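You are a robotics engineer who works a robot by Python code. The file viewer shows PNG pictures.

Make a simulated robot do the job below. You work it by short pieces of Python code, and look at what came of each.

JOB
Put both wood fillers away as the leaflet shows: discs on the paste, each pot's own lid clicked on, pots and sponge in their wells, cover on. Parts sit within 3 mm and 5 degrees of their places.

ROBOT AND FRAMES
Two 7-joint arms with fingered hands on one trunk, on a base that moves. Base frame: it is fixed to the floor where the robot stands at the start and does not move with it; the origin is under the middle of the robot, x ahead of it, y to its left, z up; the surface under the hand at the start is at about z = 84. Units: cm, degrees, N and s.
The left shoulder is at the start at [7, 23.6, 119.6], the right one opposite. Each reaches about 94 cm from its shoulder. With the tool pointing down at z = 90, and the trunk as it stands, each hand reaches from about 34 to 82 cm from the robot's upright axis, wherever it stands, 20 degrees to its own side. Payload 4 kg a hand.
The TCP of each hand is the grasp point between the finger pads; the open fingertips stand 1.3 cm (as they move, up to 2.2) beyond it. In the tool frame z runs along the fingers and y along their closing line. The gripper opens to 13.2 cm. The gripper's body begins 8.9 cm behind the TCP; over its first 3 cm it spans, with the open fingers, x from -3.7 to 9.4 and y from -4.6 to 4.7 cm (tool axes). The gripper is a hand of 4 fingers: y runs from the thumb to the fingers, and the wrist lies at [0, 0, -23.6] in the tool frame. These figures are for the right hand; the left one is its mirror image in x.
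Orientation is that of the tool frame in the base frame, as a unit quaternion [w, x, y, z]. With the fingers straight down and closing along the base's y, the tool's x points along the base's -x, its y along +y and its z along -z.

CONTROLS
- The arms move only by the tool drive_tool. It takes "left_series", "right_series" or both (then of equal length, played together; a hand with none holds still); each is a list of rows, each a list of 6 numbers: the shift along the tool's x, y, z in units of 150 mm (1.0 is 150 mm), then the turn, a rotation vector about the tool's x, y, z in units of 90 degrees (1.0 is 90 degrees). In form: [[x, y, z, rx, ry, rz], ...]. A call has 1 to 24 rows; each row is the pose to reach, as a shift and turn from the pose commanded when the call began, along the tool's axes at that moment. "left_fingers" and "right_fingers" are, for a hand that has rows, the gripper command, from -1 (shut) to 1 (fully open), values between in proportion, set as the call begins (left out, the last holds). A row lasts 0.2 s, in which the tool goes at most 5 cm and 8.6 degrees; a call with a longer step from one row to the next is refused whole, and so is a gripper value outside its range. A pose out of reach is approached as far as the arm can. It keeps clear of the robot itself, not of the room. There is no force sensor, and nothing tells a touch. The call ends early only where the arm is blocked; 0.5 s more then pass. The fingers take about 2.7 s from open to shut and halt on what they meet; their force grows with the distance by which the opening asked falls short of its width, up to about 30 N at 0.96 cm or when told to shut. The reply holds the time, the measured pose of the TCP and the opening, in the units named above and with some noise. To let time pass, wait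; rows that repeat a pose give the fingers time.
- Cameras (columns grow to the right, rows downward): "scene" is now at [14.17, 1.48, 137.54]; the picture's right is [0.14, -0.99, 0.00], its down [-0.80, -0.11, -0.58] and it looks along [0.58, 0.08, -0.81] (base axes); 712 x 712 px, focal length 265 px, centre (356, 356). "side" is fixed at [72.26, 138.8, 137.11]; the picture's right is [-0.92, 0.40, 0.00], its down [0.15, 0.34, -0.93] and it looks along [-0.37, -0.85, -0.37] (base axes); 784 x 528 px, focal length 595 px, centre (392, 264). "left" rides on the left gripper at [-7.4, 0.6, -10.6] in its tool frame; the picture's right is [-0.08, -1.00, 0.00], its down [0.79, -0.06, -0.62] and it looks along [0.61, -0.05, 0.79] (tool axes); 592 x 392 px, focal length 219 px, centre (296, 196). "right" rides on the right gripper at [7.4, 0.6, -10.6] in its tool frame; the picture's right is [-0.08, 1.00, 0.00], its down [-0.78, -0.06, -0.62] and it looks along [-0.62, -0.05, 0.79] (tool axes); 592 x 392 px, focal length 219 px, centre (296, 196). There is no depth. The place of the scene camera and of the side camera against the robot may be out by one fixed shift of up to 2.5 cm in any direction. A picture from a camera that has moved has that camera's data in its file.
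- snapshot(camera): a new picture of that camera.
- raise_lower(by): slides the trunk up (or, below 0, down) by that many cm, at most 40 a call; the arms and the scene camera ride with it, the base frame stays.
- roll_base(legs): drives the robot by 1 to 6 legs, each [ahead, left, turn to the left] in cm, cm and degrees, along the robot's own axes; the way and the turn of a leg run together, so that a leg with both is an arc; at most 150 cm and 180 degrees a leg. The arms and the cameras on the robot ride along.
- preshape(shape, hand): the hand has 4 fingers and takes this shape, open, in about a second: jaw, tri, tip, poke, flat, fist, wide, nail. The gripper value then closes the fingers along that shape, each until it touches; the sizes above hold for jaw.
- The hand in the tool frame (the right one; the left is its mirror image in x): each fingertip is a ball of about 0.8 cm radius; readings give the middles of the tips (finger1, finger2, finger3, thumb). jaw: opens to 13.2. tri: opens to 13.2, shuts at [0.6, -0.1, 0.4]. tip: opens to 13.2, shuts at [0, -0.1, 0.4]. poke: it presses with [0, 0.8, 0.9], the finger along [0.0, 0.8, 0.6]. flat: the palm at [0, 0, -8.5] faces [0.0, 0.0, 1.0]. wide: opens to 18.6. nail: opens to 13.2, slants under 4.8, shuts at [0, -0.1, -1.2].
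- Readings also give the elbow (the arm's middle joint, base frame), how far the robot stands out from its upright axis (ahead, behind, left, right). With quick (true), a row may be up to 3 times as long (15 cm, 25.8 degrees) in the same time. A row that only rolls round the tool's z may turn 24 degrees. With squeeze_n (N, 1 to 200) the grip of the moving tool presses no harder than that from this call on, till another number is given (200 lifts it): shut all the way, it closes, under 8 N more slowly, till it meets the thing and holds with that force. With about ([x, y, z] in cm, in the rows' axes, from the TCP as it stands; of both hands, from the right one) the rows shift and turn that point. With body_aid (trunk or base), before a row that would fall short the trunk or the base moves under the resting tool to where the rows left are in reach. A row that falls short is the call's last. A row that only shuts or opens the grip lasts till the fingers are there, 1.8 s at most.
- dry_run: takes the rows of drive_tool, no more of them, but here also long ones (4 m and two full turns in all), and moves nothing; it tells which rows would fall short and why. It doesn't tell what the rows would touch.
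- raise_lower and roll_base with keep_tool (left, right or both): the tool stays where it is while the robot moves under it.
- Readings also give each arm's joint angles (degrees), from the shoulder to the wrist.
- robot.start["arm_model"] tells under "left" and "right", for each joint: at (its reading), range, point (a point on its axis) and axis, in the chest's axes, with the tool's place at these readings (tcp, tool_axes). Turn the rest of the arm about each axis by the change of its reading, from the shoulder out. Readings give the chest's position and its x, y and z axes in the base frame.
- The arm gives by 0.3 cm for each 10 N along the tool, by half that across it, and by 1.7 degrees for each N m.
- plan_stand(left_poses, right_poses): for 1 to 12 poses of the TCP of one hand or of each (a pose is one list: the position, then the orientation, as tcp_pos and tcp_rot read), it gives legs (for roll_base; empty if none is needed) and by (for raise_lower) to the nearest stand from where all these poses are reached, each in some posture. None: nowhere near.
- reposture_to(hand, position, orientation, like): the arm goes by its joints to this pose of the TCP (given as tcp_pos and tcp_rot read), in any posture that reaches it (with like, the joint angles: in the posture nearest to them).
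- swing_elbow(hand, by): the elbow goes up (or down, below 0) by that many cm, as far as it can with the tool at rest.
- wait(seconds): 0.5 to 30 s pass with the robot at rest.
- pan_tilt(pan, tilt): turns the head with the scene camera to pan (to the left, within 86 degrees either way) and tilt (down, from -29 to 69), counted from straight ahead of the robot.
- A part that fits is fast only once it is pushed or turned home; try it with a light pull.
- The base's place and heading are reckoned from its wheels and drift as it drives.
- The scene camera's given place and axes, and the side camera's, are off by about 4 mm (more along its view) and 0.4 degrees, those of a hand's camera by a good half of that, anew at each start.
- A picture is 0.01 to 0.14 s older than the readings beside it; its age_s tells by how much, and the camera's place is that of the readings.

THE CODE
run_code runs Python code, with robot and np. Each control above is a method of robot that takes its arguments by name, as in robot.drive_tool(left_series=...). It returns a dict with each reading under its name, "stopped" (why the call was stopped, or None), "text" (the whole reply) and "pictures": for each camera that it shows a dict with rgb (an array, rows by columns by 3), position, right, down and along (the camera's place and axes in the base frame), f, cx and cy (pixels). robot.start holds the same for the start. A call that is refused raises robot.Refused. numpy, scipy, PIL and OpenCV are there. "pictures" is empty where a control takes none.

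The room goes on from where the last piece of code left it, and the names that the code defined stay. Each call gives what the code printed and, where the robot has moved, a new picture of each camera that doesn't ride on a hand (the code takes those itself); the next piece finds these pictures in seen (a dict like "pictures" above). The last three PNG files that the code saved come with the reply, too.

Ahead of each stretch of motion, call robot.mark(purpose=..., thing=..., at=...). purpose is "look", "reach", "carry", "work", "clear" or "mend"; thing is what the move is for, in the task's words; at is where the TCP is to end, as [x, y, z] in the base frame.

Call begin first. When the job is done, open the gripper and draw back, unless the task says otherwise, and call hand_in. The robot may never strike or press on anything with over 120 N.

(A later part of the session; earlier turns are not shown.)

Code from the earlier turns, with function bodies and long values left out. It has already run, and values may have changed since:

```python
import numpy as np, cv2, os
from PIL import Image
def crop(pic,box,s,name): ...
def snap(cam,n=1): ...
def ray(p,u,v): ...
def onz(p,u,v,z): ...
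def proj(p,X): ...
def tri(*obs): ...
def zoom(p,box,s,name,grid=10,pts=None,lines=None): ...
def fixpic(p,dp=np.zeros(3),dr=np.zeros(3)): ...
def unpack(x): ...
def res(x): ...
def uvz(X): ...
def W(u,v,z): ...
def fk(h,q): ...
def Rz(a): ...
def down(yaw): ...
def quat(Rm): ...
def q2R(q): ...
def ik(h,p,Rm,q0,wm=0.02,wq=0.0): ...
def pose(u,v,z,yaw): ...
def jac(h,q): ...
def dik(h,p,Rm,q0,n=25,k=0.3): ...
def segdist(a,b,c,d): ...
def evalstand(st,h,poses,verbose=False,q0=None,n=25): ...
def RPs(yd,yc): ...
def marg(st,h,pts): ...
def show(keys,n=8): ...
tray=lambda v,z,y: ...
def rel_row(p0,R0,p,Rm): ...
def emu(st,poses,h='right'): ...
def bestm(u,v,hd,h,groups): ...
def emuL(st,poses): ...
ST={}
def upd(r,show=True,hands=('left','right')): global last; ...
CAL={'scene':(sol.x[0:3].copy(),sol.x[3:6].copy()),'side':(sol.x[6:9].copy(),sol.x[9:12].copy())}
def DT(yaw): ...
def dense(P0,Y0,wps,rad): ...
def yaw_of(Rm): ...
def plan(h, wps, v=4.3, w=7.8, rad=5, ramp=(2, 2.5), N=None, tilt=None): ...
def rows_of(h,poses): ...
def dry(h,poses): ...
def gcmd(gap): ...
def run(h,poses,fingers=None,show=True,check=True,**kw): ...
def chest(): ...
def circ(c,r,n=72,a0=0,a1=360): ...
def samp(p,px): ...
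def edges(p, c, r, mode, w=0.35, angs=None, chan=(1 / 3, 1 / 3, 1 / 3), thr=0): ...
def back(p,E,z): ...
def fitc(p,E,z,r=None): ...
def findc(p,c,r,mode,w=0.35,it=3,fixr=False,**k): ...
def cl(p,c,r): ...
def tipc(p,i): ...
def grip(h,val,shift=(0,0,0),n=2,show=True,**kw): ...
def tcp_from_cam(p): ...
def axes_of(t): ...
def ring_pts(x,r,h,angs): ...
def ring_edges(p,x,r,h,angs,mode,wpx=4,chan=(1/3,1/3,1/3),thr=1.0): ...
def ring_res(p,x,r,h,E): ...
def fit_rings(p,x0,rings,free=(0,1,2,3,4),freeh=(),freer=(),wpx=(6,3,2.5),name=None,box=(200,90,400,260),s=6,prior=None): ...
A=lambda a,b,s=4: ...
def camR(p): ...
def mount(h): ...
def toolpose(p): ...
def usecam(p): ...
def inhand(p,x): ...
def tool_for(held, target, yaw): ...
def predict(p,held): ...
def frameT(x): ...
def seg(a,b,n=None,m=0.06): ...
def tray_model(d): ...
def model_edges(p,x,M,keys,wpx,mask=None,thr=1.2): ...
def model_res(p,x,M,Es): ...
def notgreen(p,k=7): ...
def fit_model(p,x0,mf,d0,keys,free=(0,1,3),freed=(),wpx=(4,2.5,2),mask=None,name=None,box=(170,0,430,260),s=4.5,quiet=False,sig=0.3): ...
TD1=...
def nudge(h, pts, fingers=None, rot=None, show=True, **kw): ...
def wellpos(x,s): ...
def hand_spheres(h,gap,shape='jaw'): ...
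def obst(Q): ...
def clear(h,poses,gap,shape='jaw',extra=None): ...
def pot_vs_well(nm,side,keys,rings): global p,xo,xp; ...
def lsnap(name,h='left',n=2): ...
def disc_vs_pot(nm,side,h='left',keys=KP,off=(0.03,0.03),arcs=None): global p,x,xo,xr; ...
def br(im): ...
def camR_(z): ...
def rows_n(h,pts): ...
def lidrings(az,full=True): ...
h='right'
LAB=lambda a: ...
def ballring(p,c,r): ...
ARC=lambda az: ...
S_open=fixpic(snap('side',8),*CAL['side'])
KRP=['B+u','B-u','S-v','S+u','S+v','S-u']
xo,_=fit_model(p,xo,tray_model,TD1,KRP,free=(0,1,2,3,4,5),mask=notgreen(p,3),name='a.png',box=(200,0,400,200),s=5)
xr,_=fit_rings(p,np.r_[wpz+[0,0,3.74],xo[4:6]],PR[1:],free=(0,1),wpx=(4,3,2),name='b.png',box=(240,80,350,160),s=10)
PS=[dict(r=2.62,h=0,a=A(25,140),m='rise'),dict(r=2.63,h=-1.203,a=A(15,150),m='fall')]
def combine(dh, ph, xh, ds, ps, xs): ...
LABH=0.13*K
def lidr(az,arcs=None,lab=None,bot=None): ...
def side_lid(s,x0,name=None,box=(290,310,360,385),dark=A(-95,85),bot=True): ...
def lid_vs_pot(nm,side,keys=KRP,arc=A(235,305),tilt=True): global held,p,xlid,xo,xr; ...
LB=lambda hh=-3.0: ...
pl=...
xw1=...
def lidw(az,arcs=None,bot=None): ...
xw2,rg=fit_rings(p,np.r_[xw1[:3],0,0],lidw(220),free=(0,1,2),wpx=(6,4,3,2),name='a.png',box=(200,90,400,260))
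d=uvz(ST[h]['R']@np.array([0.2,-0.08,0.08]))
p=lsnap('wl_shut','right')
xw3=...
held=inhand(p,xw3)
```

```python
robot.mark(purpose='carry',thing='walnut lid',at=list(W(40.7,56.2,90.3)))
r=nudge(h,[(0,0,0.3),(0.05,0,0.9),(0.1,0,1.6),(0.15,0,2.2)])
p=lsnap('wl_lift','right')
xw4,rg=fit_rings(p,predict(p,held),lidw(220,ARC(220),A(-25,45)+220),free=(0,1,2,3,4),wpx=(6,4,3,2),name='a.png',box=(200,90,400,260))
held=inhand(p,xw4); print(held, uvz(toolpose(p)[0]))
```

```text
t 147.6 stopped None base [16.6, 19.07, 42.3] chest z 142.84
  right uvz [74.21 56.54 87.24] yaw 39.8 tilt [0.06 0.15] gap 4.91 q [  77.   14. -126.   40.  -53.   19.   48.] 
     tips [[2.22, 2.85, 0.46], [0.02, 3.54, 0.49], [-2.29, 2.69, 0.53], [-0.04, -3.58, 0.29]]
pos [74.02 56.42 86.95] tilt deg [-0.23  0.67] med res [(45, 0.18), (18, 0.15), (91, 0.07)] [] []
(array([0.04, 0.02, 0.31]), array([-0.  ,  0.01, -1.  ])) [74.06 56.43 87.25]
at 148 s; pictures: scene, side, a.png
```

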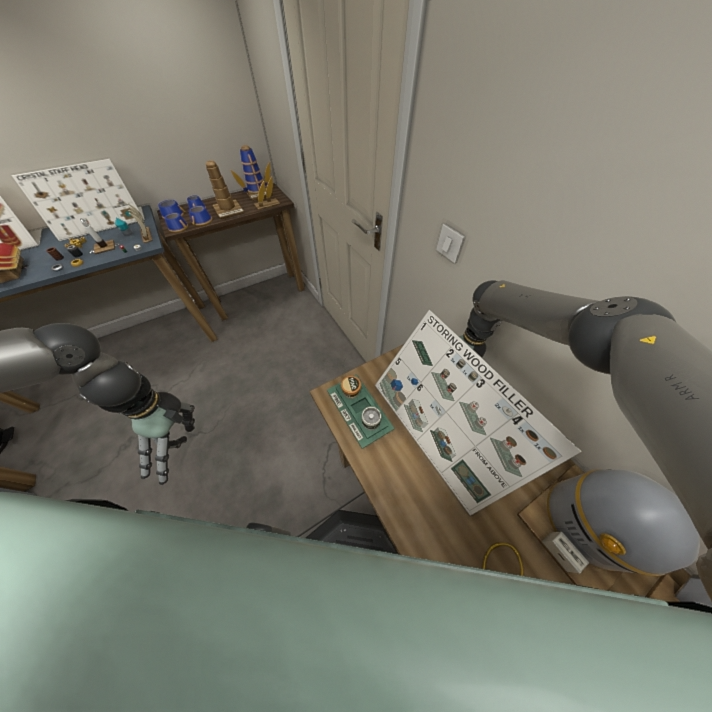

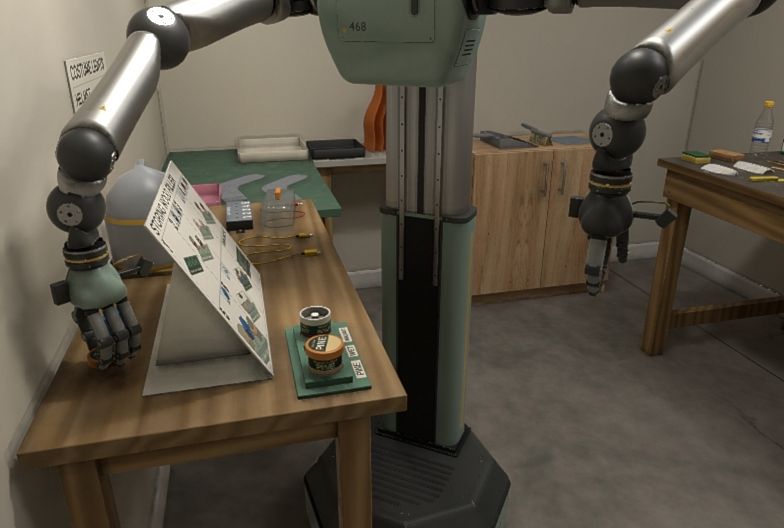

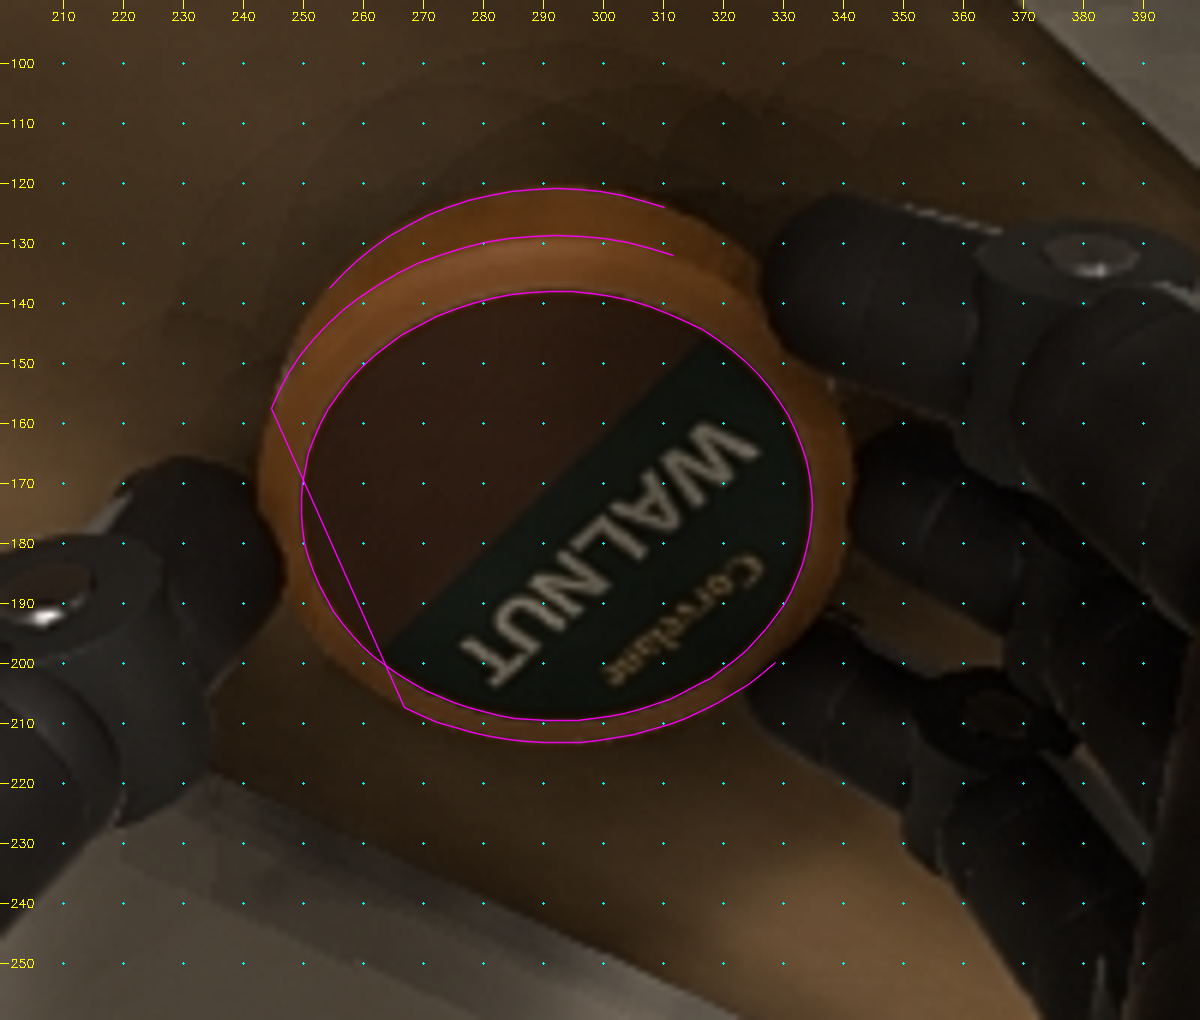

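```python
usecam(p)
tp,wt=tool_for(held,(40.68,56.1,91.95),90); print(tp,np.degrees(wt))
pl=plan(h,[(74.9,56.6,100,40),(74.7,57,117.5,40),(58,57,117.5,62),(46,56.3,107,80),(tp[0],tp[1],98,90),(*tp,90)],v=4.0,rad=6,ramp=(3,4),tilt=wt*0.7)
print(len(pl)); clear(h,pl,5.0)
r=run(h,pl)
p=lsnap('wl_over','right')
Image.fromarray(p['rgb']).resize((1184,784),Image.BICUBIC).save('c.png')
S1=fixpic(snap('side',6),*CAL['side']); zoom(S1,(275,270,365,370),11,'b.png')
```

```text
[40.7  56.14 92.26] [ 0.29  0.55 -0.  ]
23
{'leaflet': (3.2, 4, 17), 'prop': (3.2, 0, 12), 'wall': (2.5, 5, 19), 'helmet': (31.8, 0, 23), 'plate': (41.8, 1, 23)} min joint margin 10
t 152.6 stopped None base [16.6, 19.07, 42.3] chest z 142.62
  right uvz [40.59 56.27 92.52] yaw 90.0 tilt [-0.36  0.46] gap 4.88 q [  88.    2. -124.   93.  -55.   -4.   51.] 
     tips [[2.22, 2.85, 0.46], [0.02, 3.54, 0.49], [-2.29, 2.69, 0.53], [-0.04, -3.58, 0.29]]
at 153 s; pictures: scene, side, c.png, b.png
```

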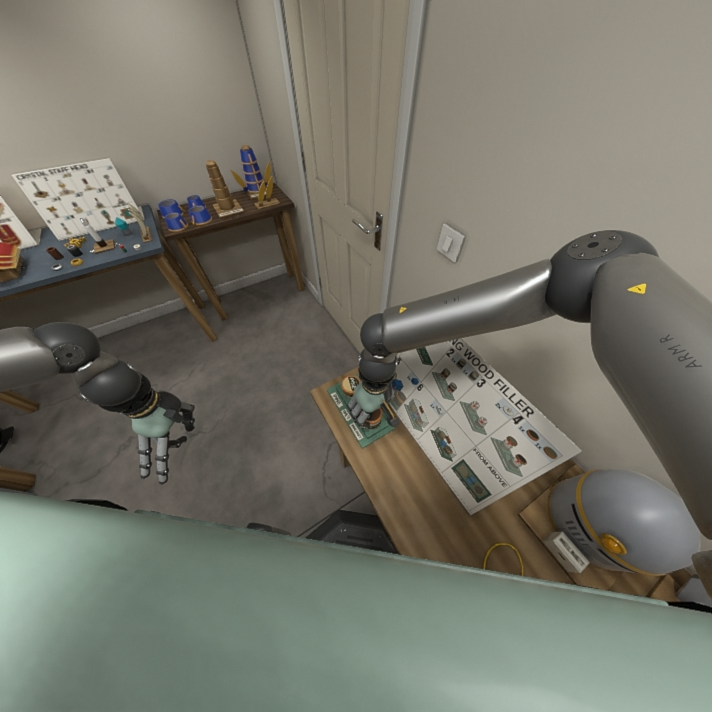

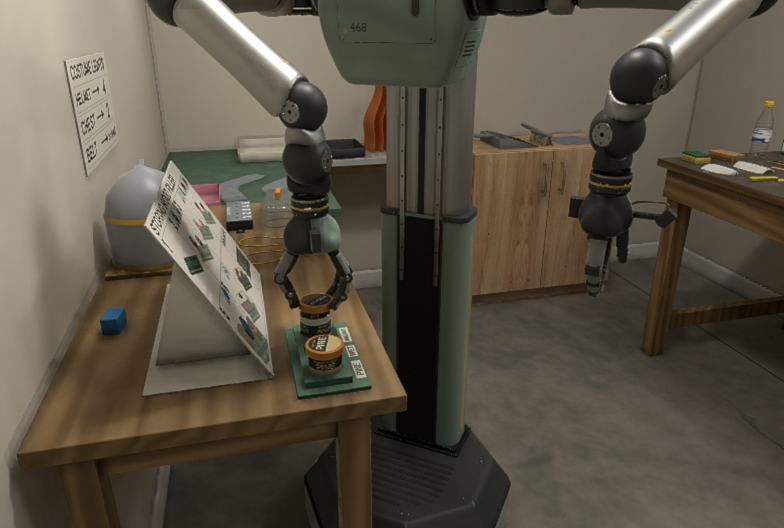

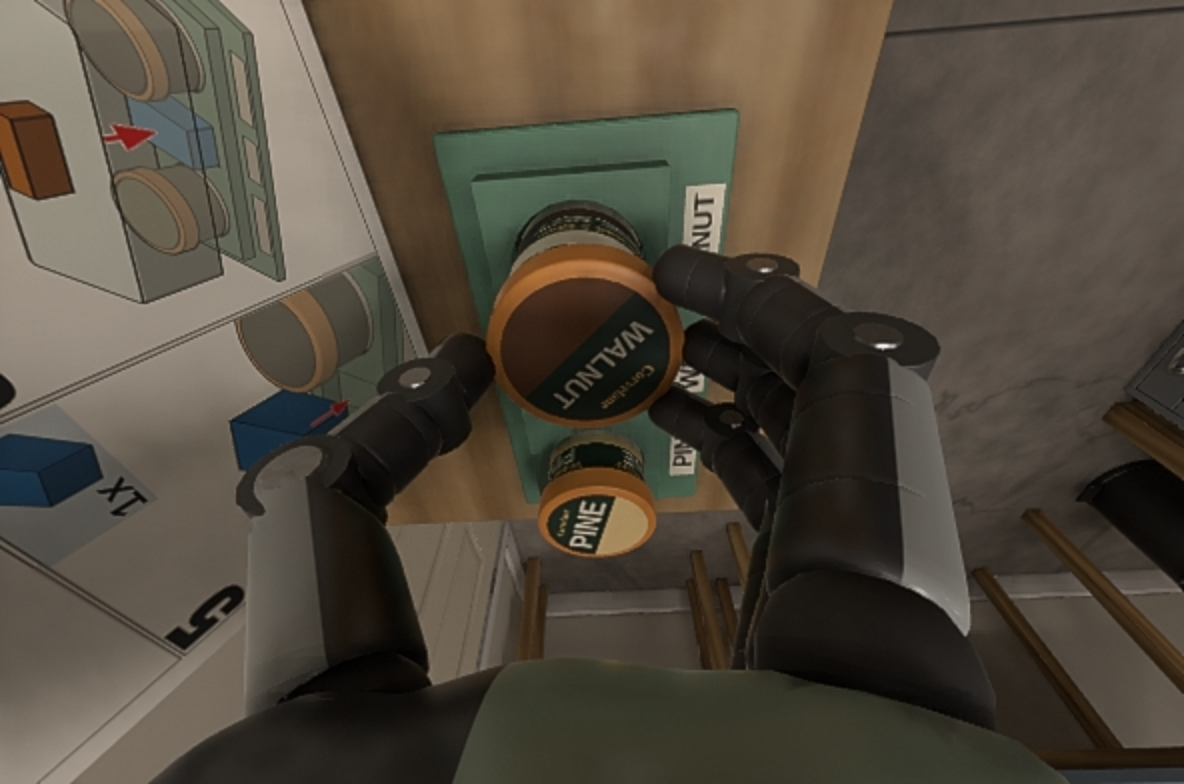

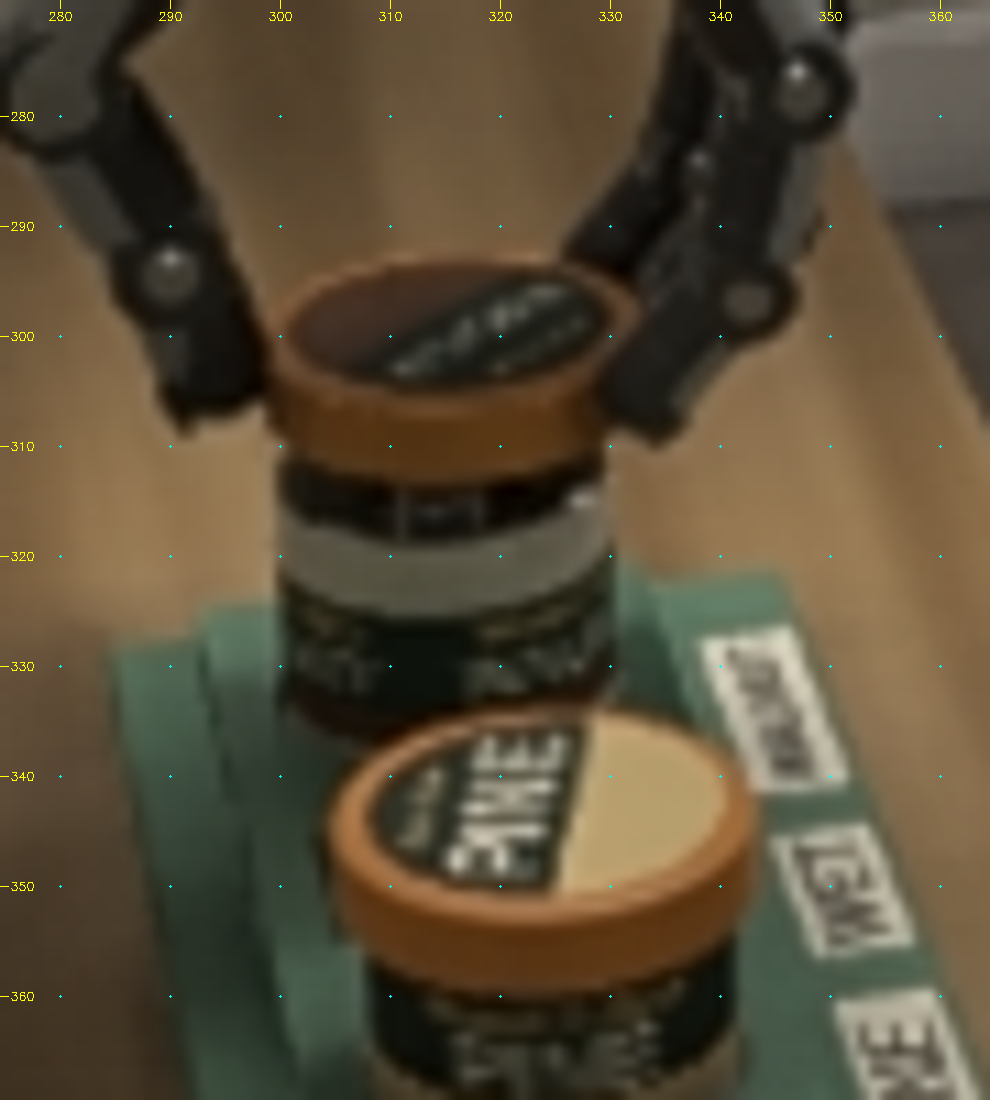

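```python
def lid_vs_pot(nm,side,keys=KRP,arc=A(235,305),lf=lidw):
    global xo,xr,p,xlid,held
    p=lsnap(nm,'right')
    xo,_=fit_model(p,xo,tray_model,TD1,keys,free=(0,1,2,3,4,5),mask=notgreen(p,3),quiet=False); wpz=wellpos(xo,side)
    xlid,rg=fit_rings(p,predict(p,held),lf(270,ARC(270),A(-25,45)+270),free=(0,1,2,3,4),wpx=(6,4,3,2),name='a.png',box=(210,70,380,240))
    held=inhand(p,xlid); print('held',held)
    print('well',wpz,'tray tilt',np.degrees(xo[4:6]),'well-lid',wpz+[0,0,3.74]-xlid[:3])
    if arc is not None:
        xr,_=fit_rings(p,np.r_[wpz+[-0.03,0.1,3.74],xo[4:6]],[dict(r=2.63,h=-1.203,a=arc,m='fall')],free=(0,1),wpx=(2.5,2))
        print('pot-lid',xr[:3]-xlid[:3]); return xr[:3]-xlid[:3]
KRW=['B-v','B+u','B-u']
dh=lid_vs_pot('wl_over',-1,KRW)
xsw,_=fit_rings(S_open,np.r_[40.4,56.15,89.76,0,0],[dict(r=2.40,h=0,a=A(0,360),m='rise'),dict(r=2.62,h=0,a=A(0,360),m='fall'),PS[1]],free=(0,2),wpx=(4,2.5,1.5))
def side_lidw(s,x0,name=None):
    return fit_rings(s,x0,[dict(r=2.44,h=LABH,a=A(0,360),m='rise',chan=(0.8,0.2,0))],free=(0,2),wpx=(3,2.5,1.5),name=name,box=(280,280,350,345),s=13)[0]
xsl=side_lidw(S1,np.r_[40.3,56.15,92.0,0,0],'b.png')
dd=combine(dh,p,xlid,xsw[:3]-xsl[:3],S1,xsl); print(dd)
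```

```text
pose [40.8  61.9  86.07] yaw,tilt [-0.25 -0.08 -0.22] dims  {'B-v': (20, -0.02, 0.09), 'B+u': (28, -0.02, 0.11), 'B-u': (20, 0.04, 0.35)}
pos [40.48 56.25 92.02] tilt deg [-0.48 -0.46] med res [(45, 0.11), (18, 0.15), (91, 0.06)] [] []
held (array([-0.01,  0.01,  0.35]), array([ 0.  ,  0.01, -1.  ]))
well [40.78 56.06 86.05] tray tilt [-0.08 -0.22] well-lid [ 0.3  -0.19 -2.24]
pos [40.76 56.24 89.79] tilt deg [-0.08 -0.22] med res [(18, 0.06)] [] []
pot-lid [ 0.28 -0.01 -2.24]
pos [40.34 56.15 89.64] tilt deg [0. 0.] med res [(91, 0.6), (91, 0.24), (34, 0.15)] [] []
pos [40.07 56.15 91.88] tilt deg [0. 0.] med res [(91, 0.21)] [] []
along hand ray 0.01 hand [ 0.29 -0.01 -2.25] side [ 0.27 -0.01 -2.25]
[ 0.28 -0.01 -2.25]
at 153 s; pictures: a.png, b.png
```

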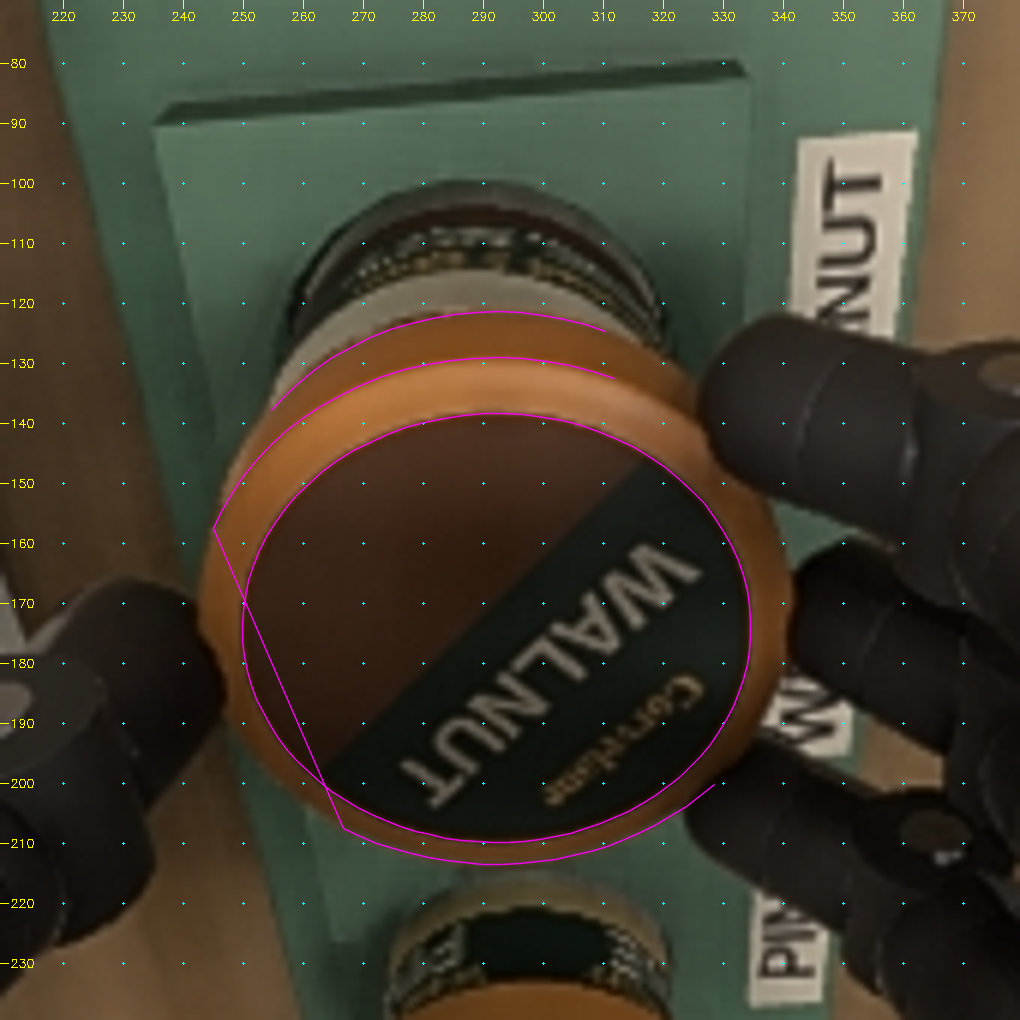

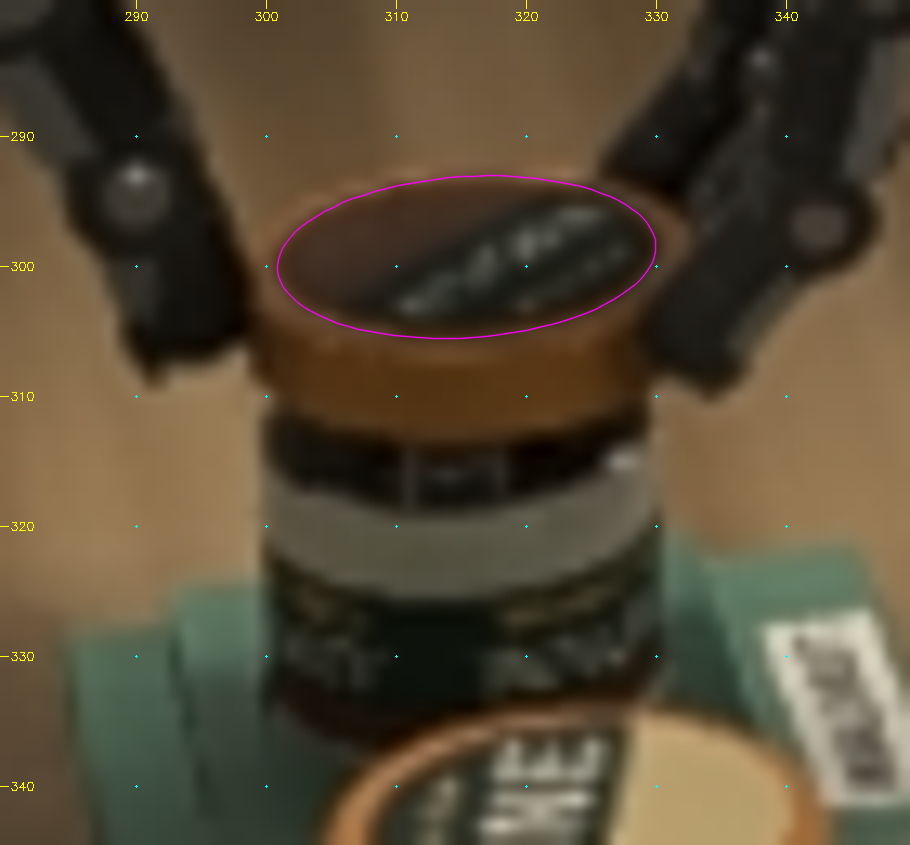

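```python
r=nudge(h,[(0.3,-0.03,-0.3),(0.3,-0.03,-0.78),(0.3,-0.03,-0.78)])
dh=lid_vs_pot('wl_in0',-1,KRW,arc=A(245,295))
S2=fixpic(snap('side',6),*CAL['side']); xsl=side_lidw(S2,np.r_[40.34,56.15,91.1,0,0],'b.png')
dd=combine(dh,p,xlid,xsw[:3]-xsl[:3],S2,xsl); print(dd)
```

```text
t 153.3 stopped None base [16.6, 19.07, 42.3] chest z 142.62
  right uvz [41.06 56.11 91.66] yaw 90.2 tilt [-0.35  0.3 ] gap 4.88 q [  88.    3. -125.   92.  -54.   -4.   50.] 
     tips [[2.22, 2.85, 0.46], [0.02, 3.54, 0.49], [-2.29, 2.69, 0.53], [-0.04, -3.58, 0.29]]
pose [40.68 61.87 86.03] yaw,tilt [-0.24 -0.03 -0.2 ] dims  {'B-v': (20, -0.02, 0.11), 'B+u': (28, 0.02, 0.14), 'B-u': (20, -0.01, 0.19)}
pos [40.86 55.93 91.26] tilt deg [-0.42 -0.05] med res [(45, 0.16), (18, 0.22), (91, 0.06)] [] []
held (array([0.02, 0.02, 0.31]), array([-0.  ,  0.01, -1.  ]))
well [40.65 56.03 86.01] tray tilt [-0.03 -0.2 ] well-lid [-0.21  0.1  -1.52]
pos [40.91 56.07 89.75] tilt deg [-0.03 -0.2 ] med res [(13, 0.34)] [] []
pot-lid [ 0.05  0.14 -1.52]
pos [40.59 56.15 91.34] tilt deg [0. 0.] med res [(91, 0.27)] [] []
along hand ray 0.10 hand [ 0.06  0.2  -1.6 ] side [-0.23  0.23 -1.59]
[-0.09  0.21 -1.59]
at 153 s; pictures: scene, side, a.png, b.png
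```

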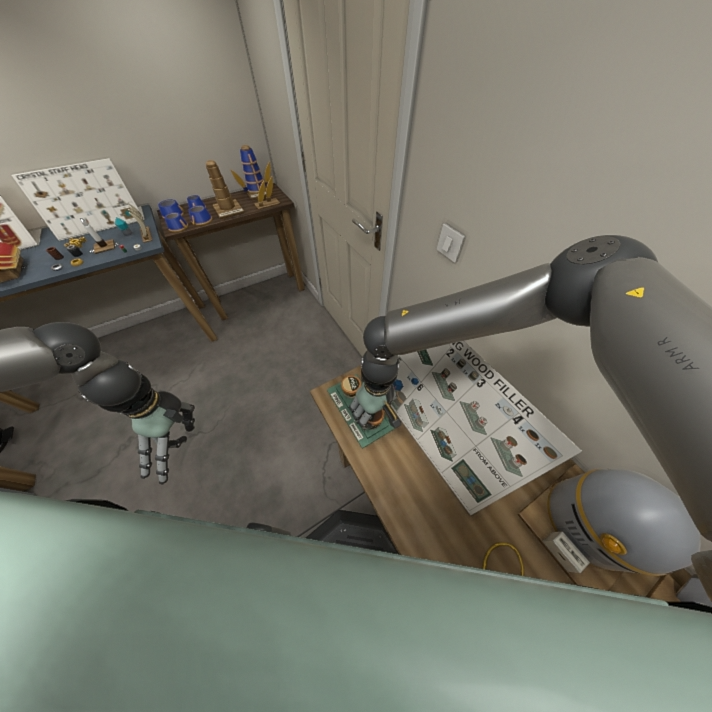

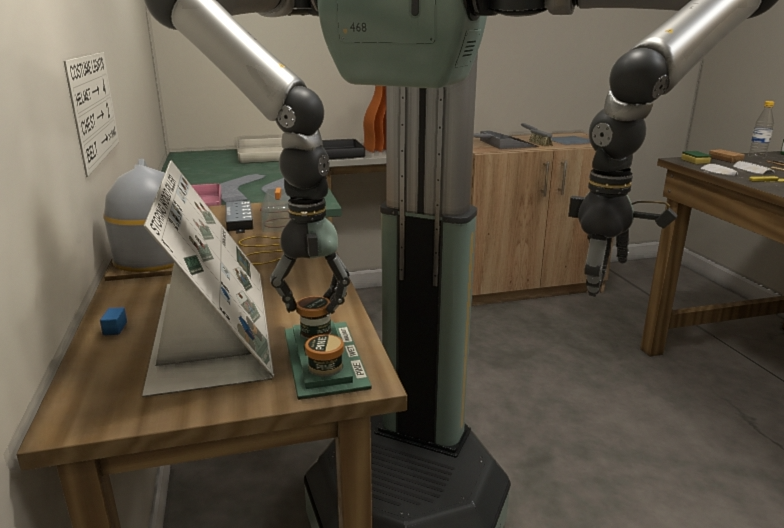

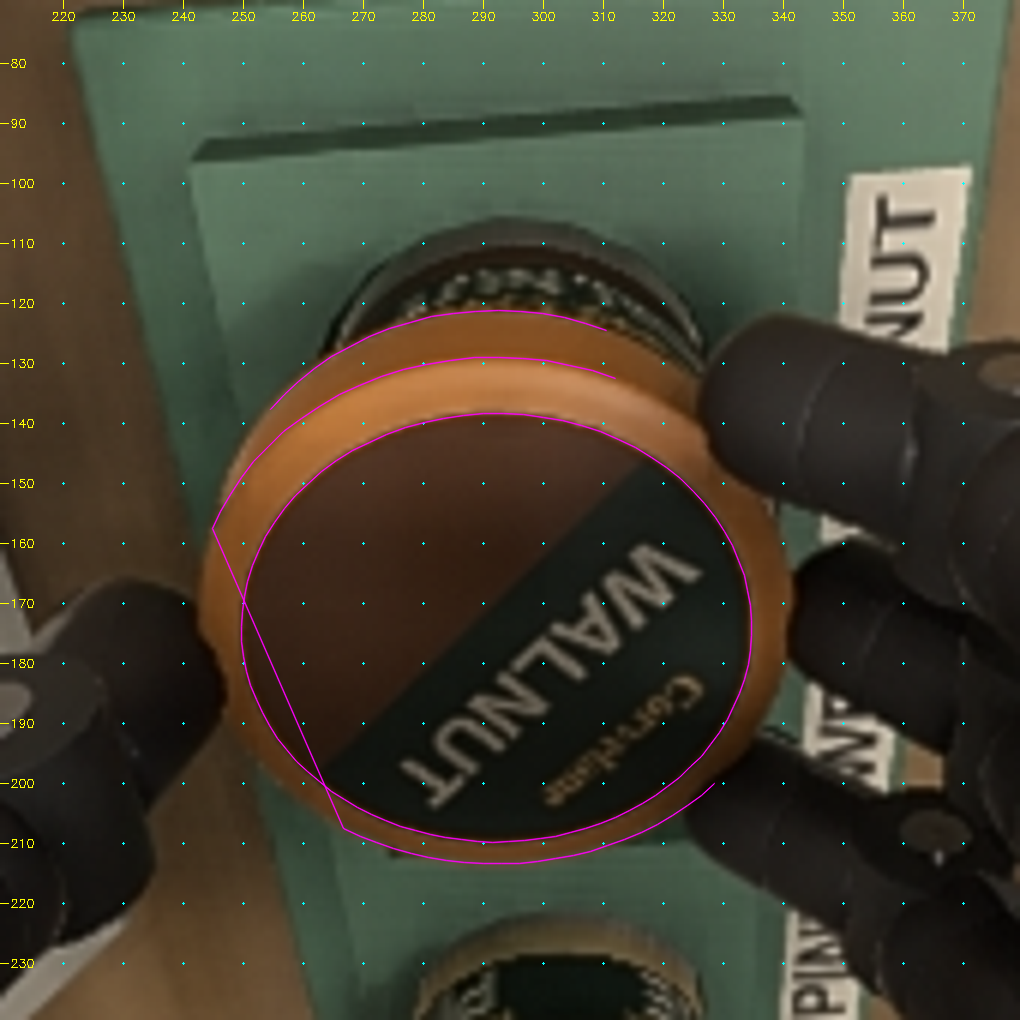

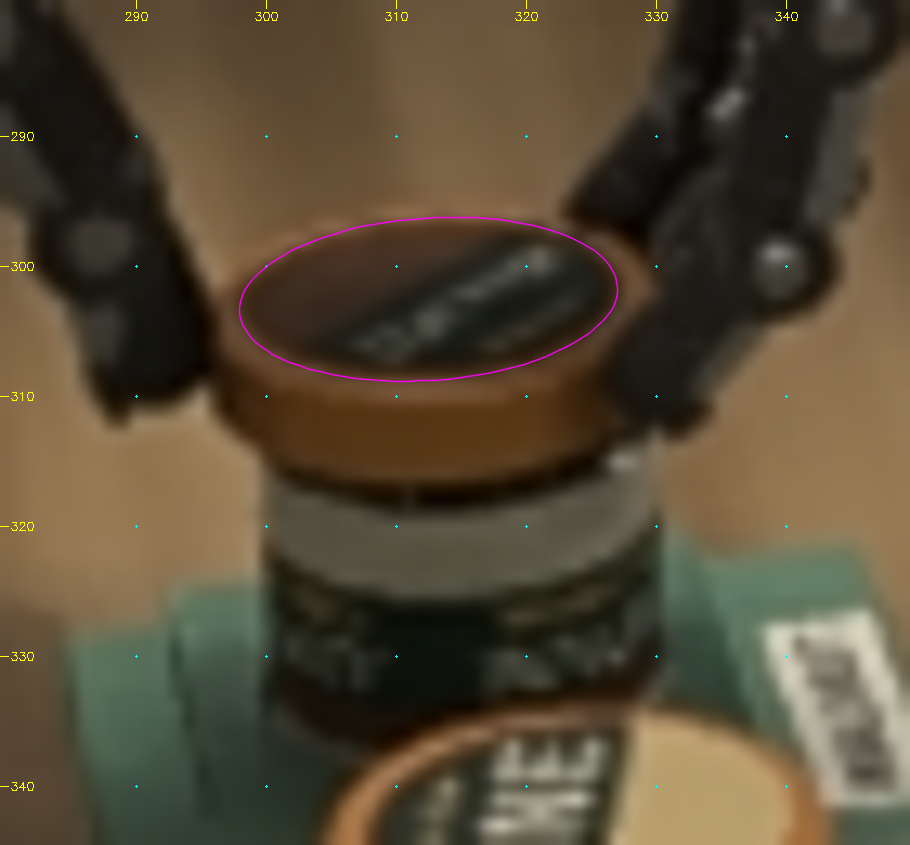

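```python
r=nudge(h,[(-0.2,0.23,-0.15),(-0.2,0.23,-0.15)])
def wl_meas(nm,z):
    global S2,xsl
    lid_vs_pot(nm,-1,KRW,arc=None); dh=wellpos(xo,-1)+[-0.02,0.18,3.74]-xlid[:3]
    S2=fixpic(snap('side',6),*CAL['side']); xsl=side_lidw(S2,np.r_[40.34,56.15,z,0,0],'b.png')
    print('side',xsw[:3]-xsl[:3]); dd=combine(dh,p,xlid,xsw[:3]-xsl[:3],S2,xsl); print(dd); return dd
dd=wl_meas('wl_in0b',91.05)
```

```text
t 153.9 stopped None base [16.6, 19.07, 42.3] chest z 142.62
  right uvz [40.75 56.29 91.68] yaw 90.1 tilt [-0.36  0.46] gap 4.88 q [  88.    2. -125.   92.  -54.   -4.   50.] 
     tips [[2.22, 2.85, 0.46], [0.02, 3.54, 0.49], [-2.29, 2.69, 0.53], [-0.04, -3.58, 0.29]]
pose [40.64 61.92 86.06] yaw,tilt [-0.18  0.03 -0.12] dims  {'B-v': (20, -0.02, 0.09), 'B+u': (27, 0.01, 0.1), 'B-u': (20, -0.01, 0.21)}
pos [40.61 56.29 91.23] tilt deg [-0.39 -0.2 ] med res [(45, 0.14), (18, 0.36), (91, 0.05)] [] []
held (array([0.01, 0.02, 0.32]), array([-0.  ,  0.01, -1.  ]))
well [40.62 56.08 86.04] tray tilt [ 0.03 -0.12] well-lid [ 0.02 -0.2  -1.44]
pos [40.36 56.15 91.03] tilt deg [0. 0.] med res [(91, 0.19)] [] []
side [-0.03  0.   -1.39]
along hand ray -0.04 hand [-0.   -0.05 -1.41] side [-0.03 -0.04 -1.41]
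[-0.02 -0.04 -1.41]
at 154 s; pictures: scene, side, a.png, b.png
```

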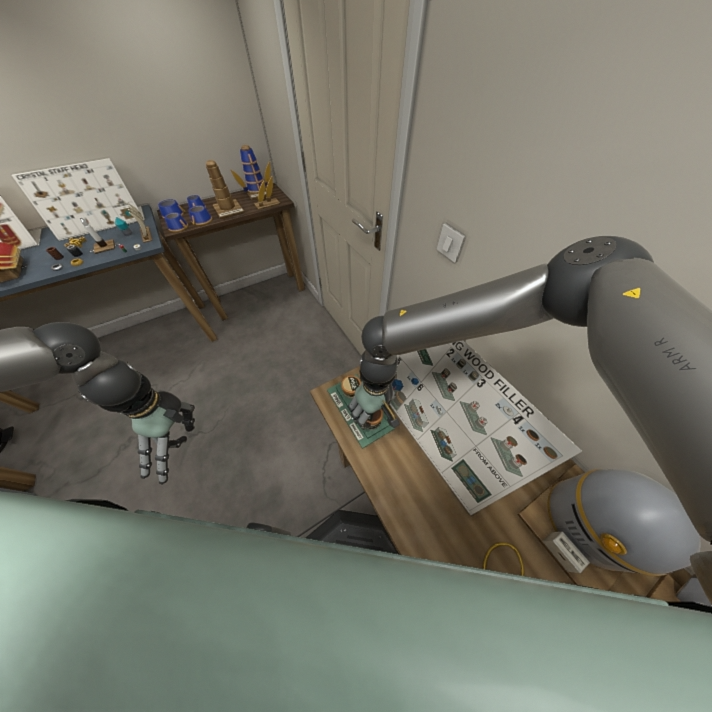

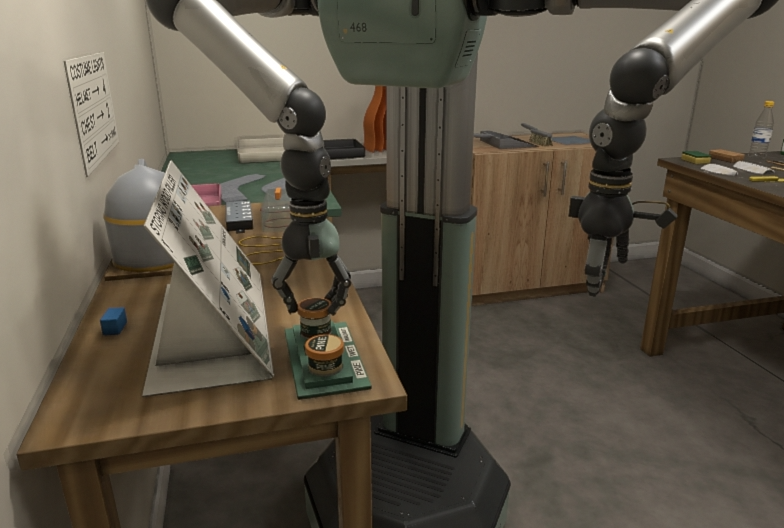

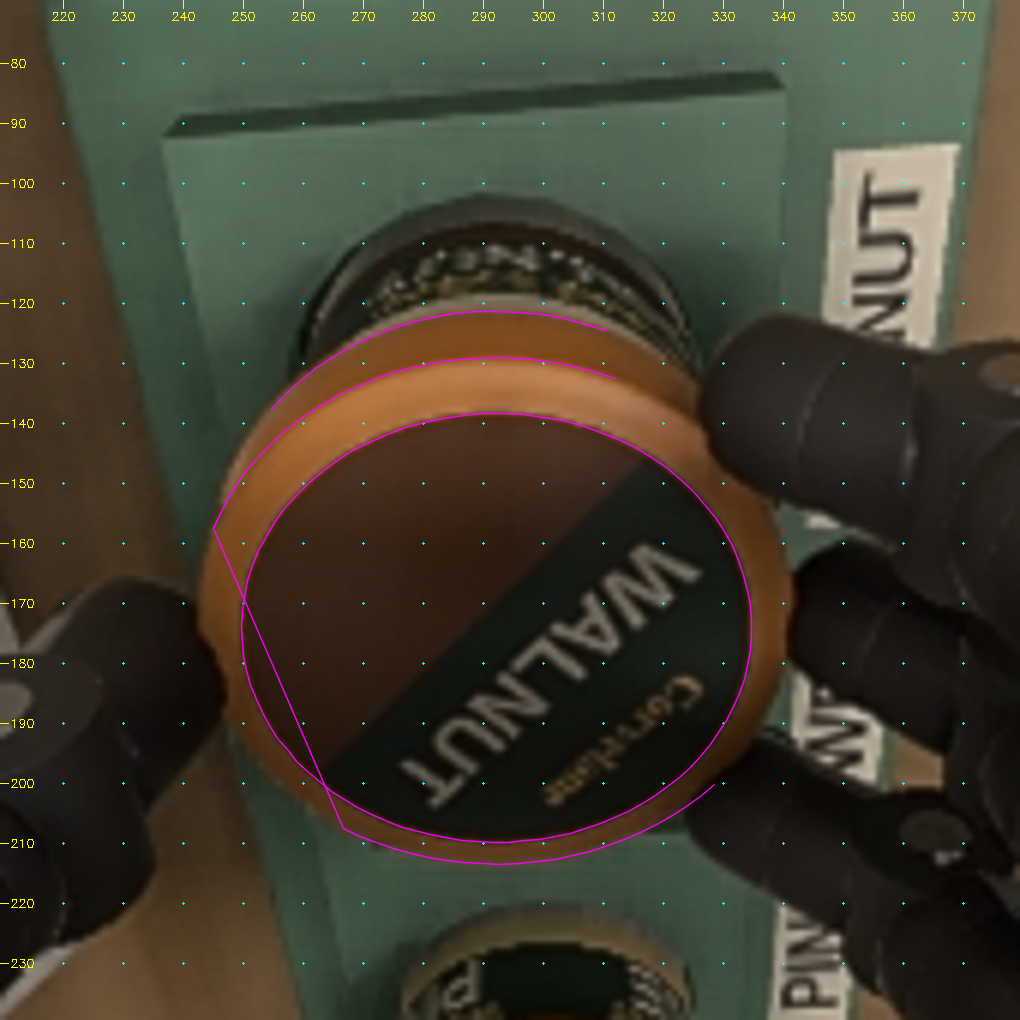

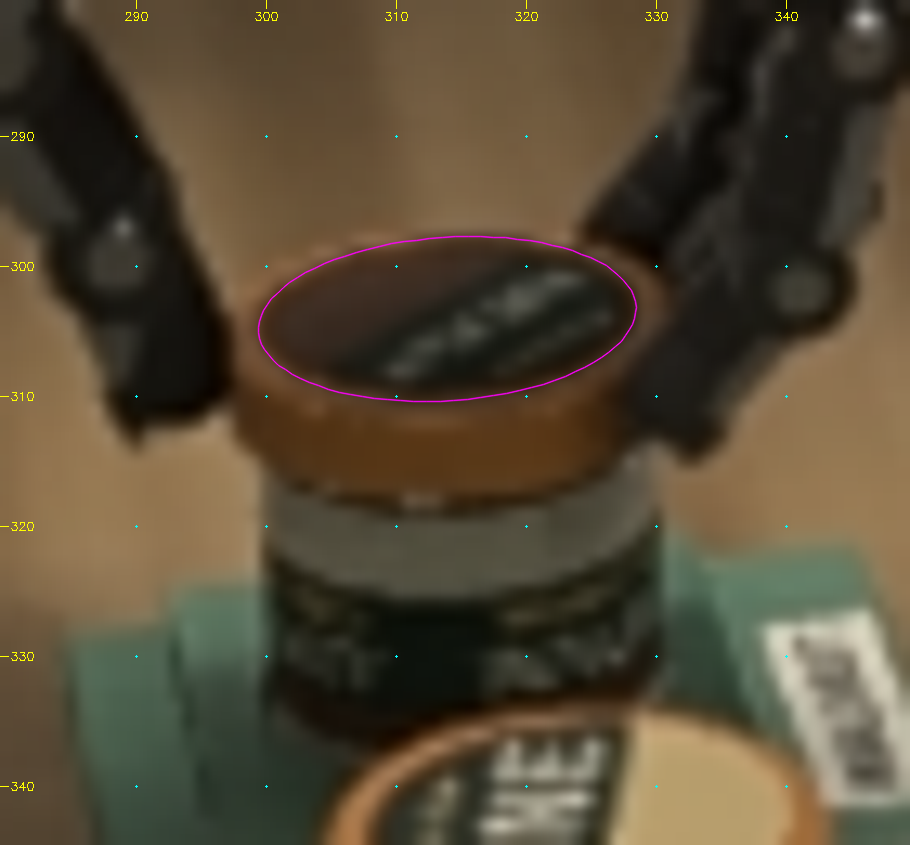

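```python
r=nudge(h,[(-0.01,-0.02,-0.2),(-0.01,-0.03,-0.45),(0,-0.05,-0.7),(0,-0.12,-0.9),(0,-0.12,-0.9)])
dd=wl_meas('wl_in1',90.2)
```

```text
t 155.2 stopped None base [16.6, 19.07, 42.3] chest z 142.62
  right uvz [40.76 56.32 90.71] yaw 90.1 tilt [-0.36  0.46] gap 4.88 q [  86.    2. -125.   91.  -54.   -4.   49.] 
     tips [[2.22, 2.85, 0.46], [0.02, 3.54, 0.49], [-2.29, 2.69, 0.53], [-0.04, -3.58, 0.29]]
pose [40.77 61.89 86.29] yaw,tilt [-0.27 -0.01 -0.17] dims  {'B-v': (20, -0.04, 0.12), 'B+u': (29, -0.02, 0.09), 'B-u': (3, -0.02, 0.2)}
pos [40.7  56.25 90.43] tilt deg [-0.57 -0.25] med res [(45, 0.22), (18, 0.3), (91, 0.07)] [] []
held (array([0.02, 0.02, 0.31]), array([-0.  ,  0.01, -1.  ]))
well [40.74 56.05 86.27] tray tilt [-0.01 -0.17] well-lid [ 0.04 -0.2  -0.43]
pos [40.33 56.15 90.11] tilt deg [0. 0.] med res [(91, 0.23)] [] []
side [ 0.    0.   -0.47]
along hand ray 0.05 hand [ 0.03  0.01 -0.47] side [ 0.    0.01 -0.47]
[ 0.01  0.01 -0.47]
at 155 s; pictures: scene, side, a.png, b.png
```

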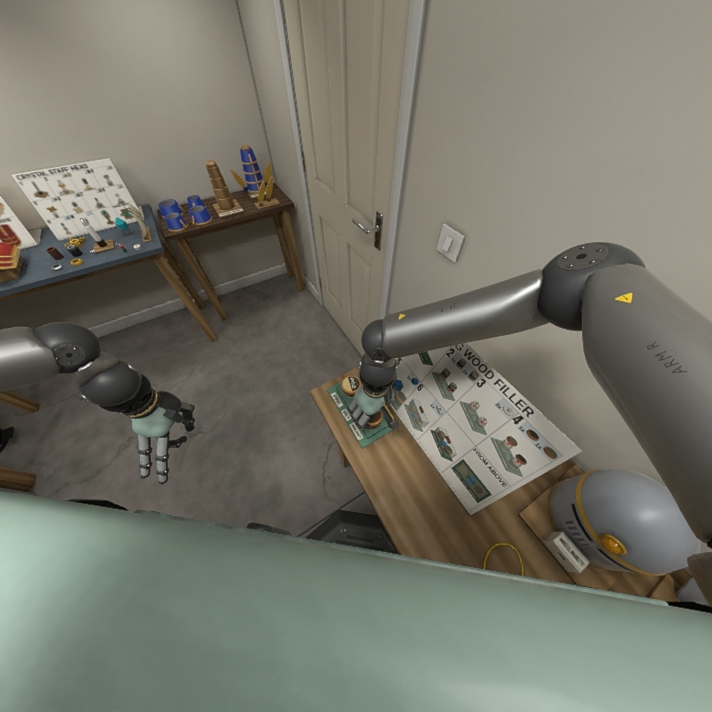

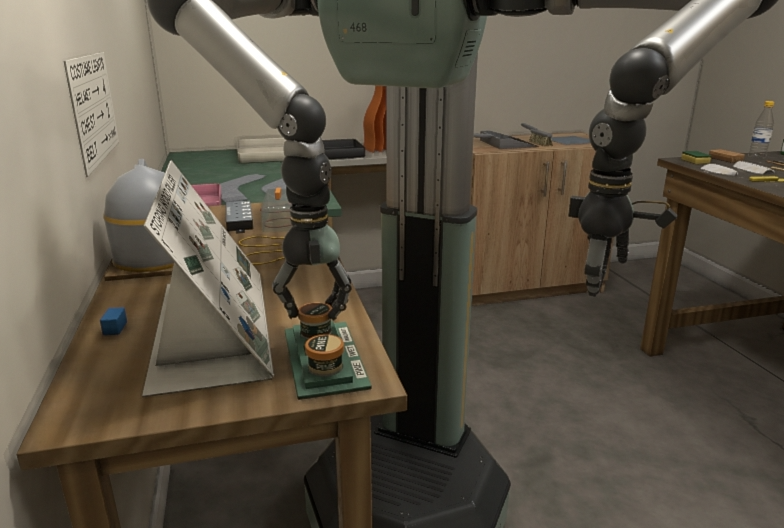

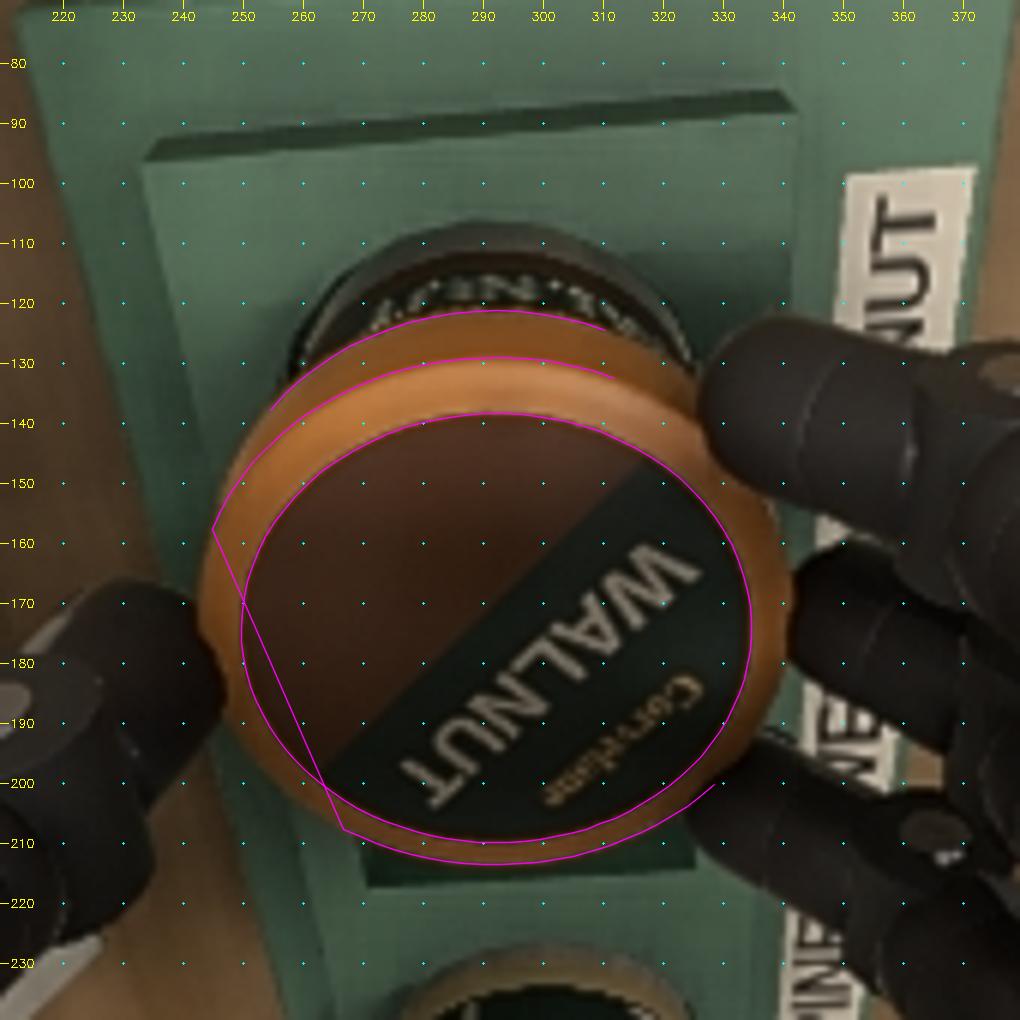

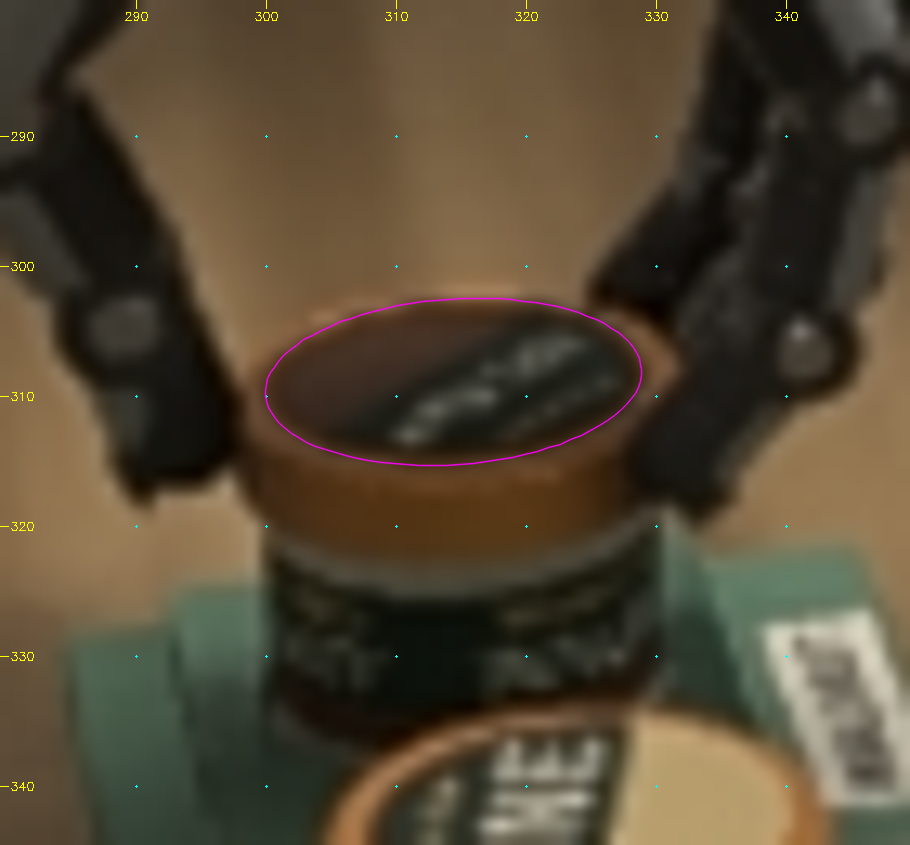

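```python
robot.mark(purpose='work',thing='walnut lid',at=list(W(40.72,56.2,90.0)))
r=nudge(h,[(0,0,-0.2),(0,0,-0.45),(0,0,-0.7),(0,0,-0.9)])
r=nudge(h,[(0,0,-z) for z in (0.05,0.1,0.2,0.35,0.5,0.7,0.85,0.85,0.85)],fingers=-1,squeeze_n=25)
KRW2=KRW+['S+v']
KRW=['B-v','B+u','B-u','S+v']
dd=wl_meas('wl_press',89.75); print(uvz(toolpose(p)[0])); S_press=S2
```

```text
t 156.2 stopped None base [16.61, 19.07, 42.3] chest z 142.63
  right uvz [40.7  56.36 90.16] yaw 90.0 tilt [-0.52  0.45] gap 4.9 q [  86.    2. -126.   90.  -54.   -5.   49.] 
     tips [[2.34, 2.65, 0.5], [0.02, 3.54, 0.49], [-2.31, 2.62, 0.43], [-0.04, -3.58, 0.29]]
t 158.1 stopped None base [16.6, 19.06, 42.3] chest z 142.81
  right uvz [40.74 56.23 89.92] yaw 90.3 tilt [-0.7  0.6] gap 4.79 q [  84.    3. -124.   89.  -55.   -6.   47.] 
     tips [[2.34, 2.65, 0.5], [0.0, 3.46, 0.41], [-2.38, 2.55, 0.46], [0.0, -3.59, 0.29]]
pose [40.67 61.87 86.  ] yaw,tilt [-0.32  0.04  0.02] dims  {'B-v': (20, 0.02, 0.08), 'B+u': (35, 0.04, 0.09), 'B-u': (22, -0.0, 0.2), 'S+v': (14, -0.01, 0.12)}
pos [40.5  56.18 89.87] tilt deg [-0.14  0.22] med res [(45, 0.2), (18, 0.24), (91, 0.06)] [] []
held (array([ 0.06, -0.  , -0.12]), array([-0.01,  0.01, -1.  ]))
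well [40.64 56.04 86.  ] tray tilt [0.04 0.02] well-lid [ 0.14 -0.14 -0.13]
pos [40.25 56.15 89.82] tilt deg [0. 0.] med res [(91, 0.14)] [] []
side [ 0.08  0.   -0.18]
along hand ray 0.02 hand [ 0.12  0.05 -0.15] side [ 0.09  0.05 -0.15]
[ 0.1   0.05 -0.15]
[40.5  56.24 89.76]
at 158 s; pictures: scene, side, a.png, b.png
```

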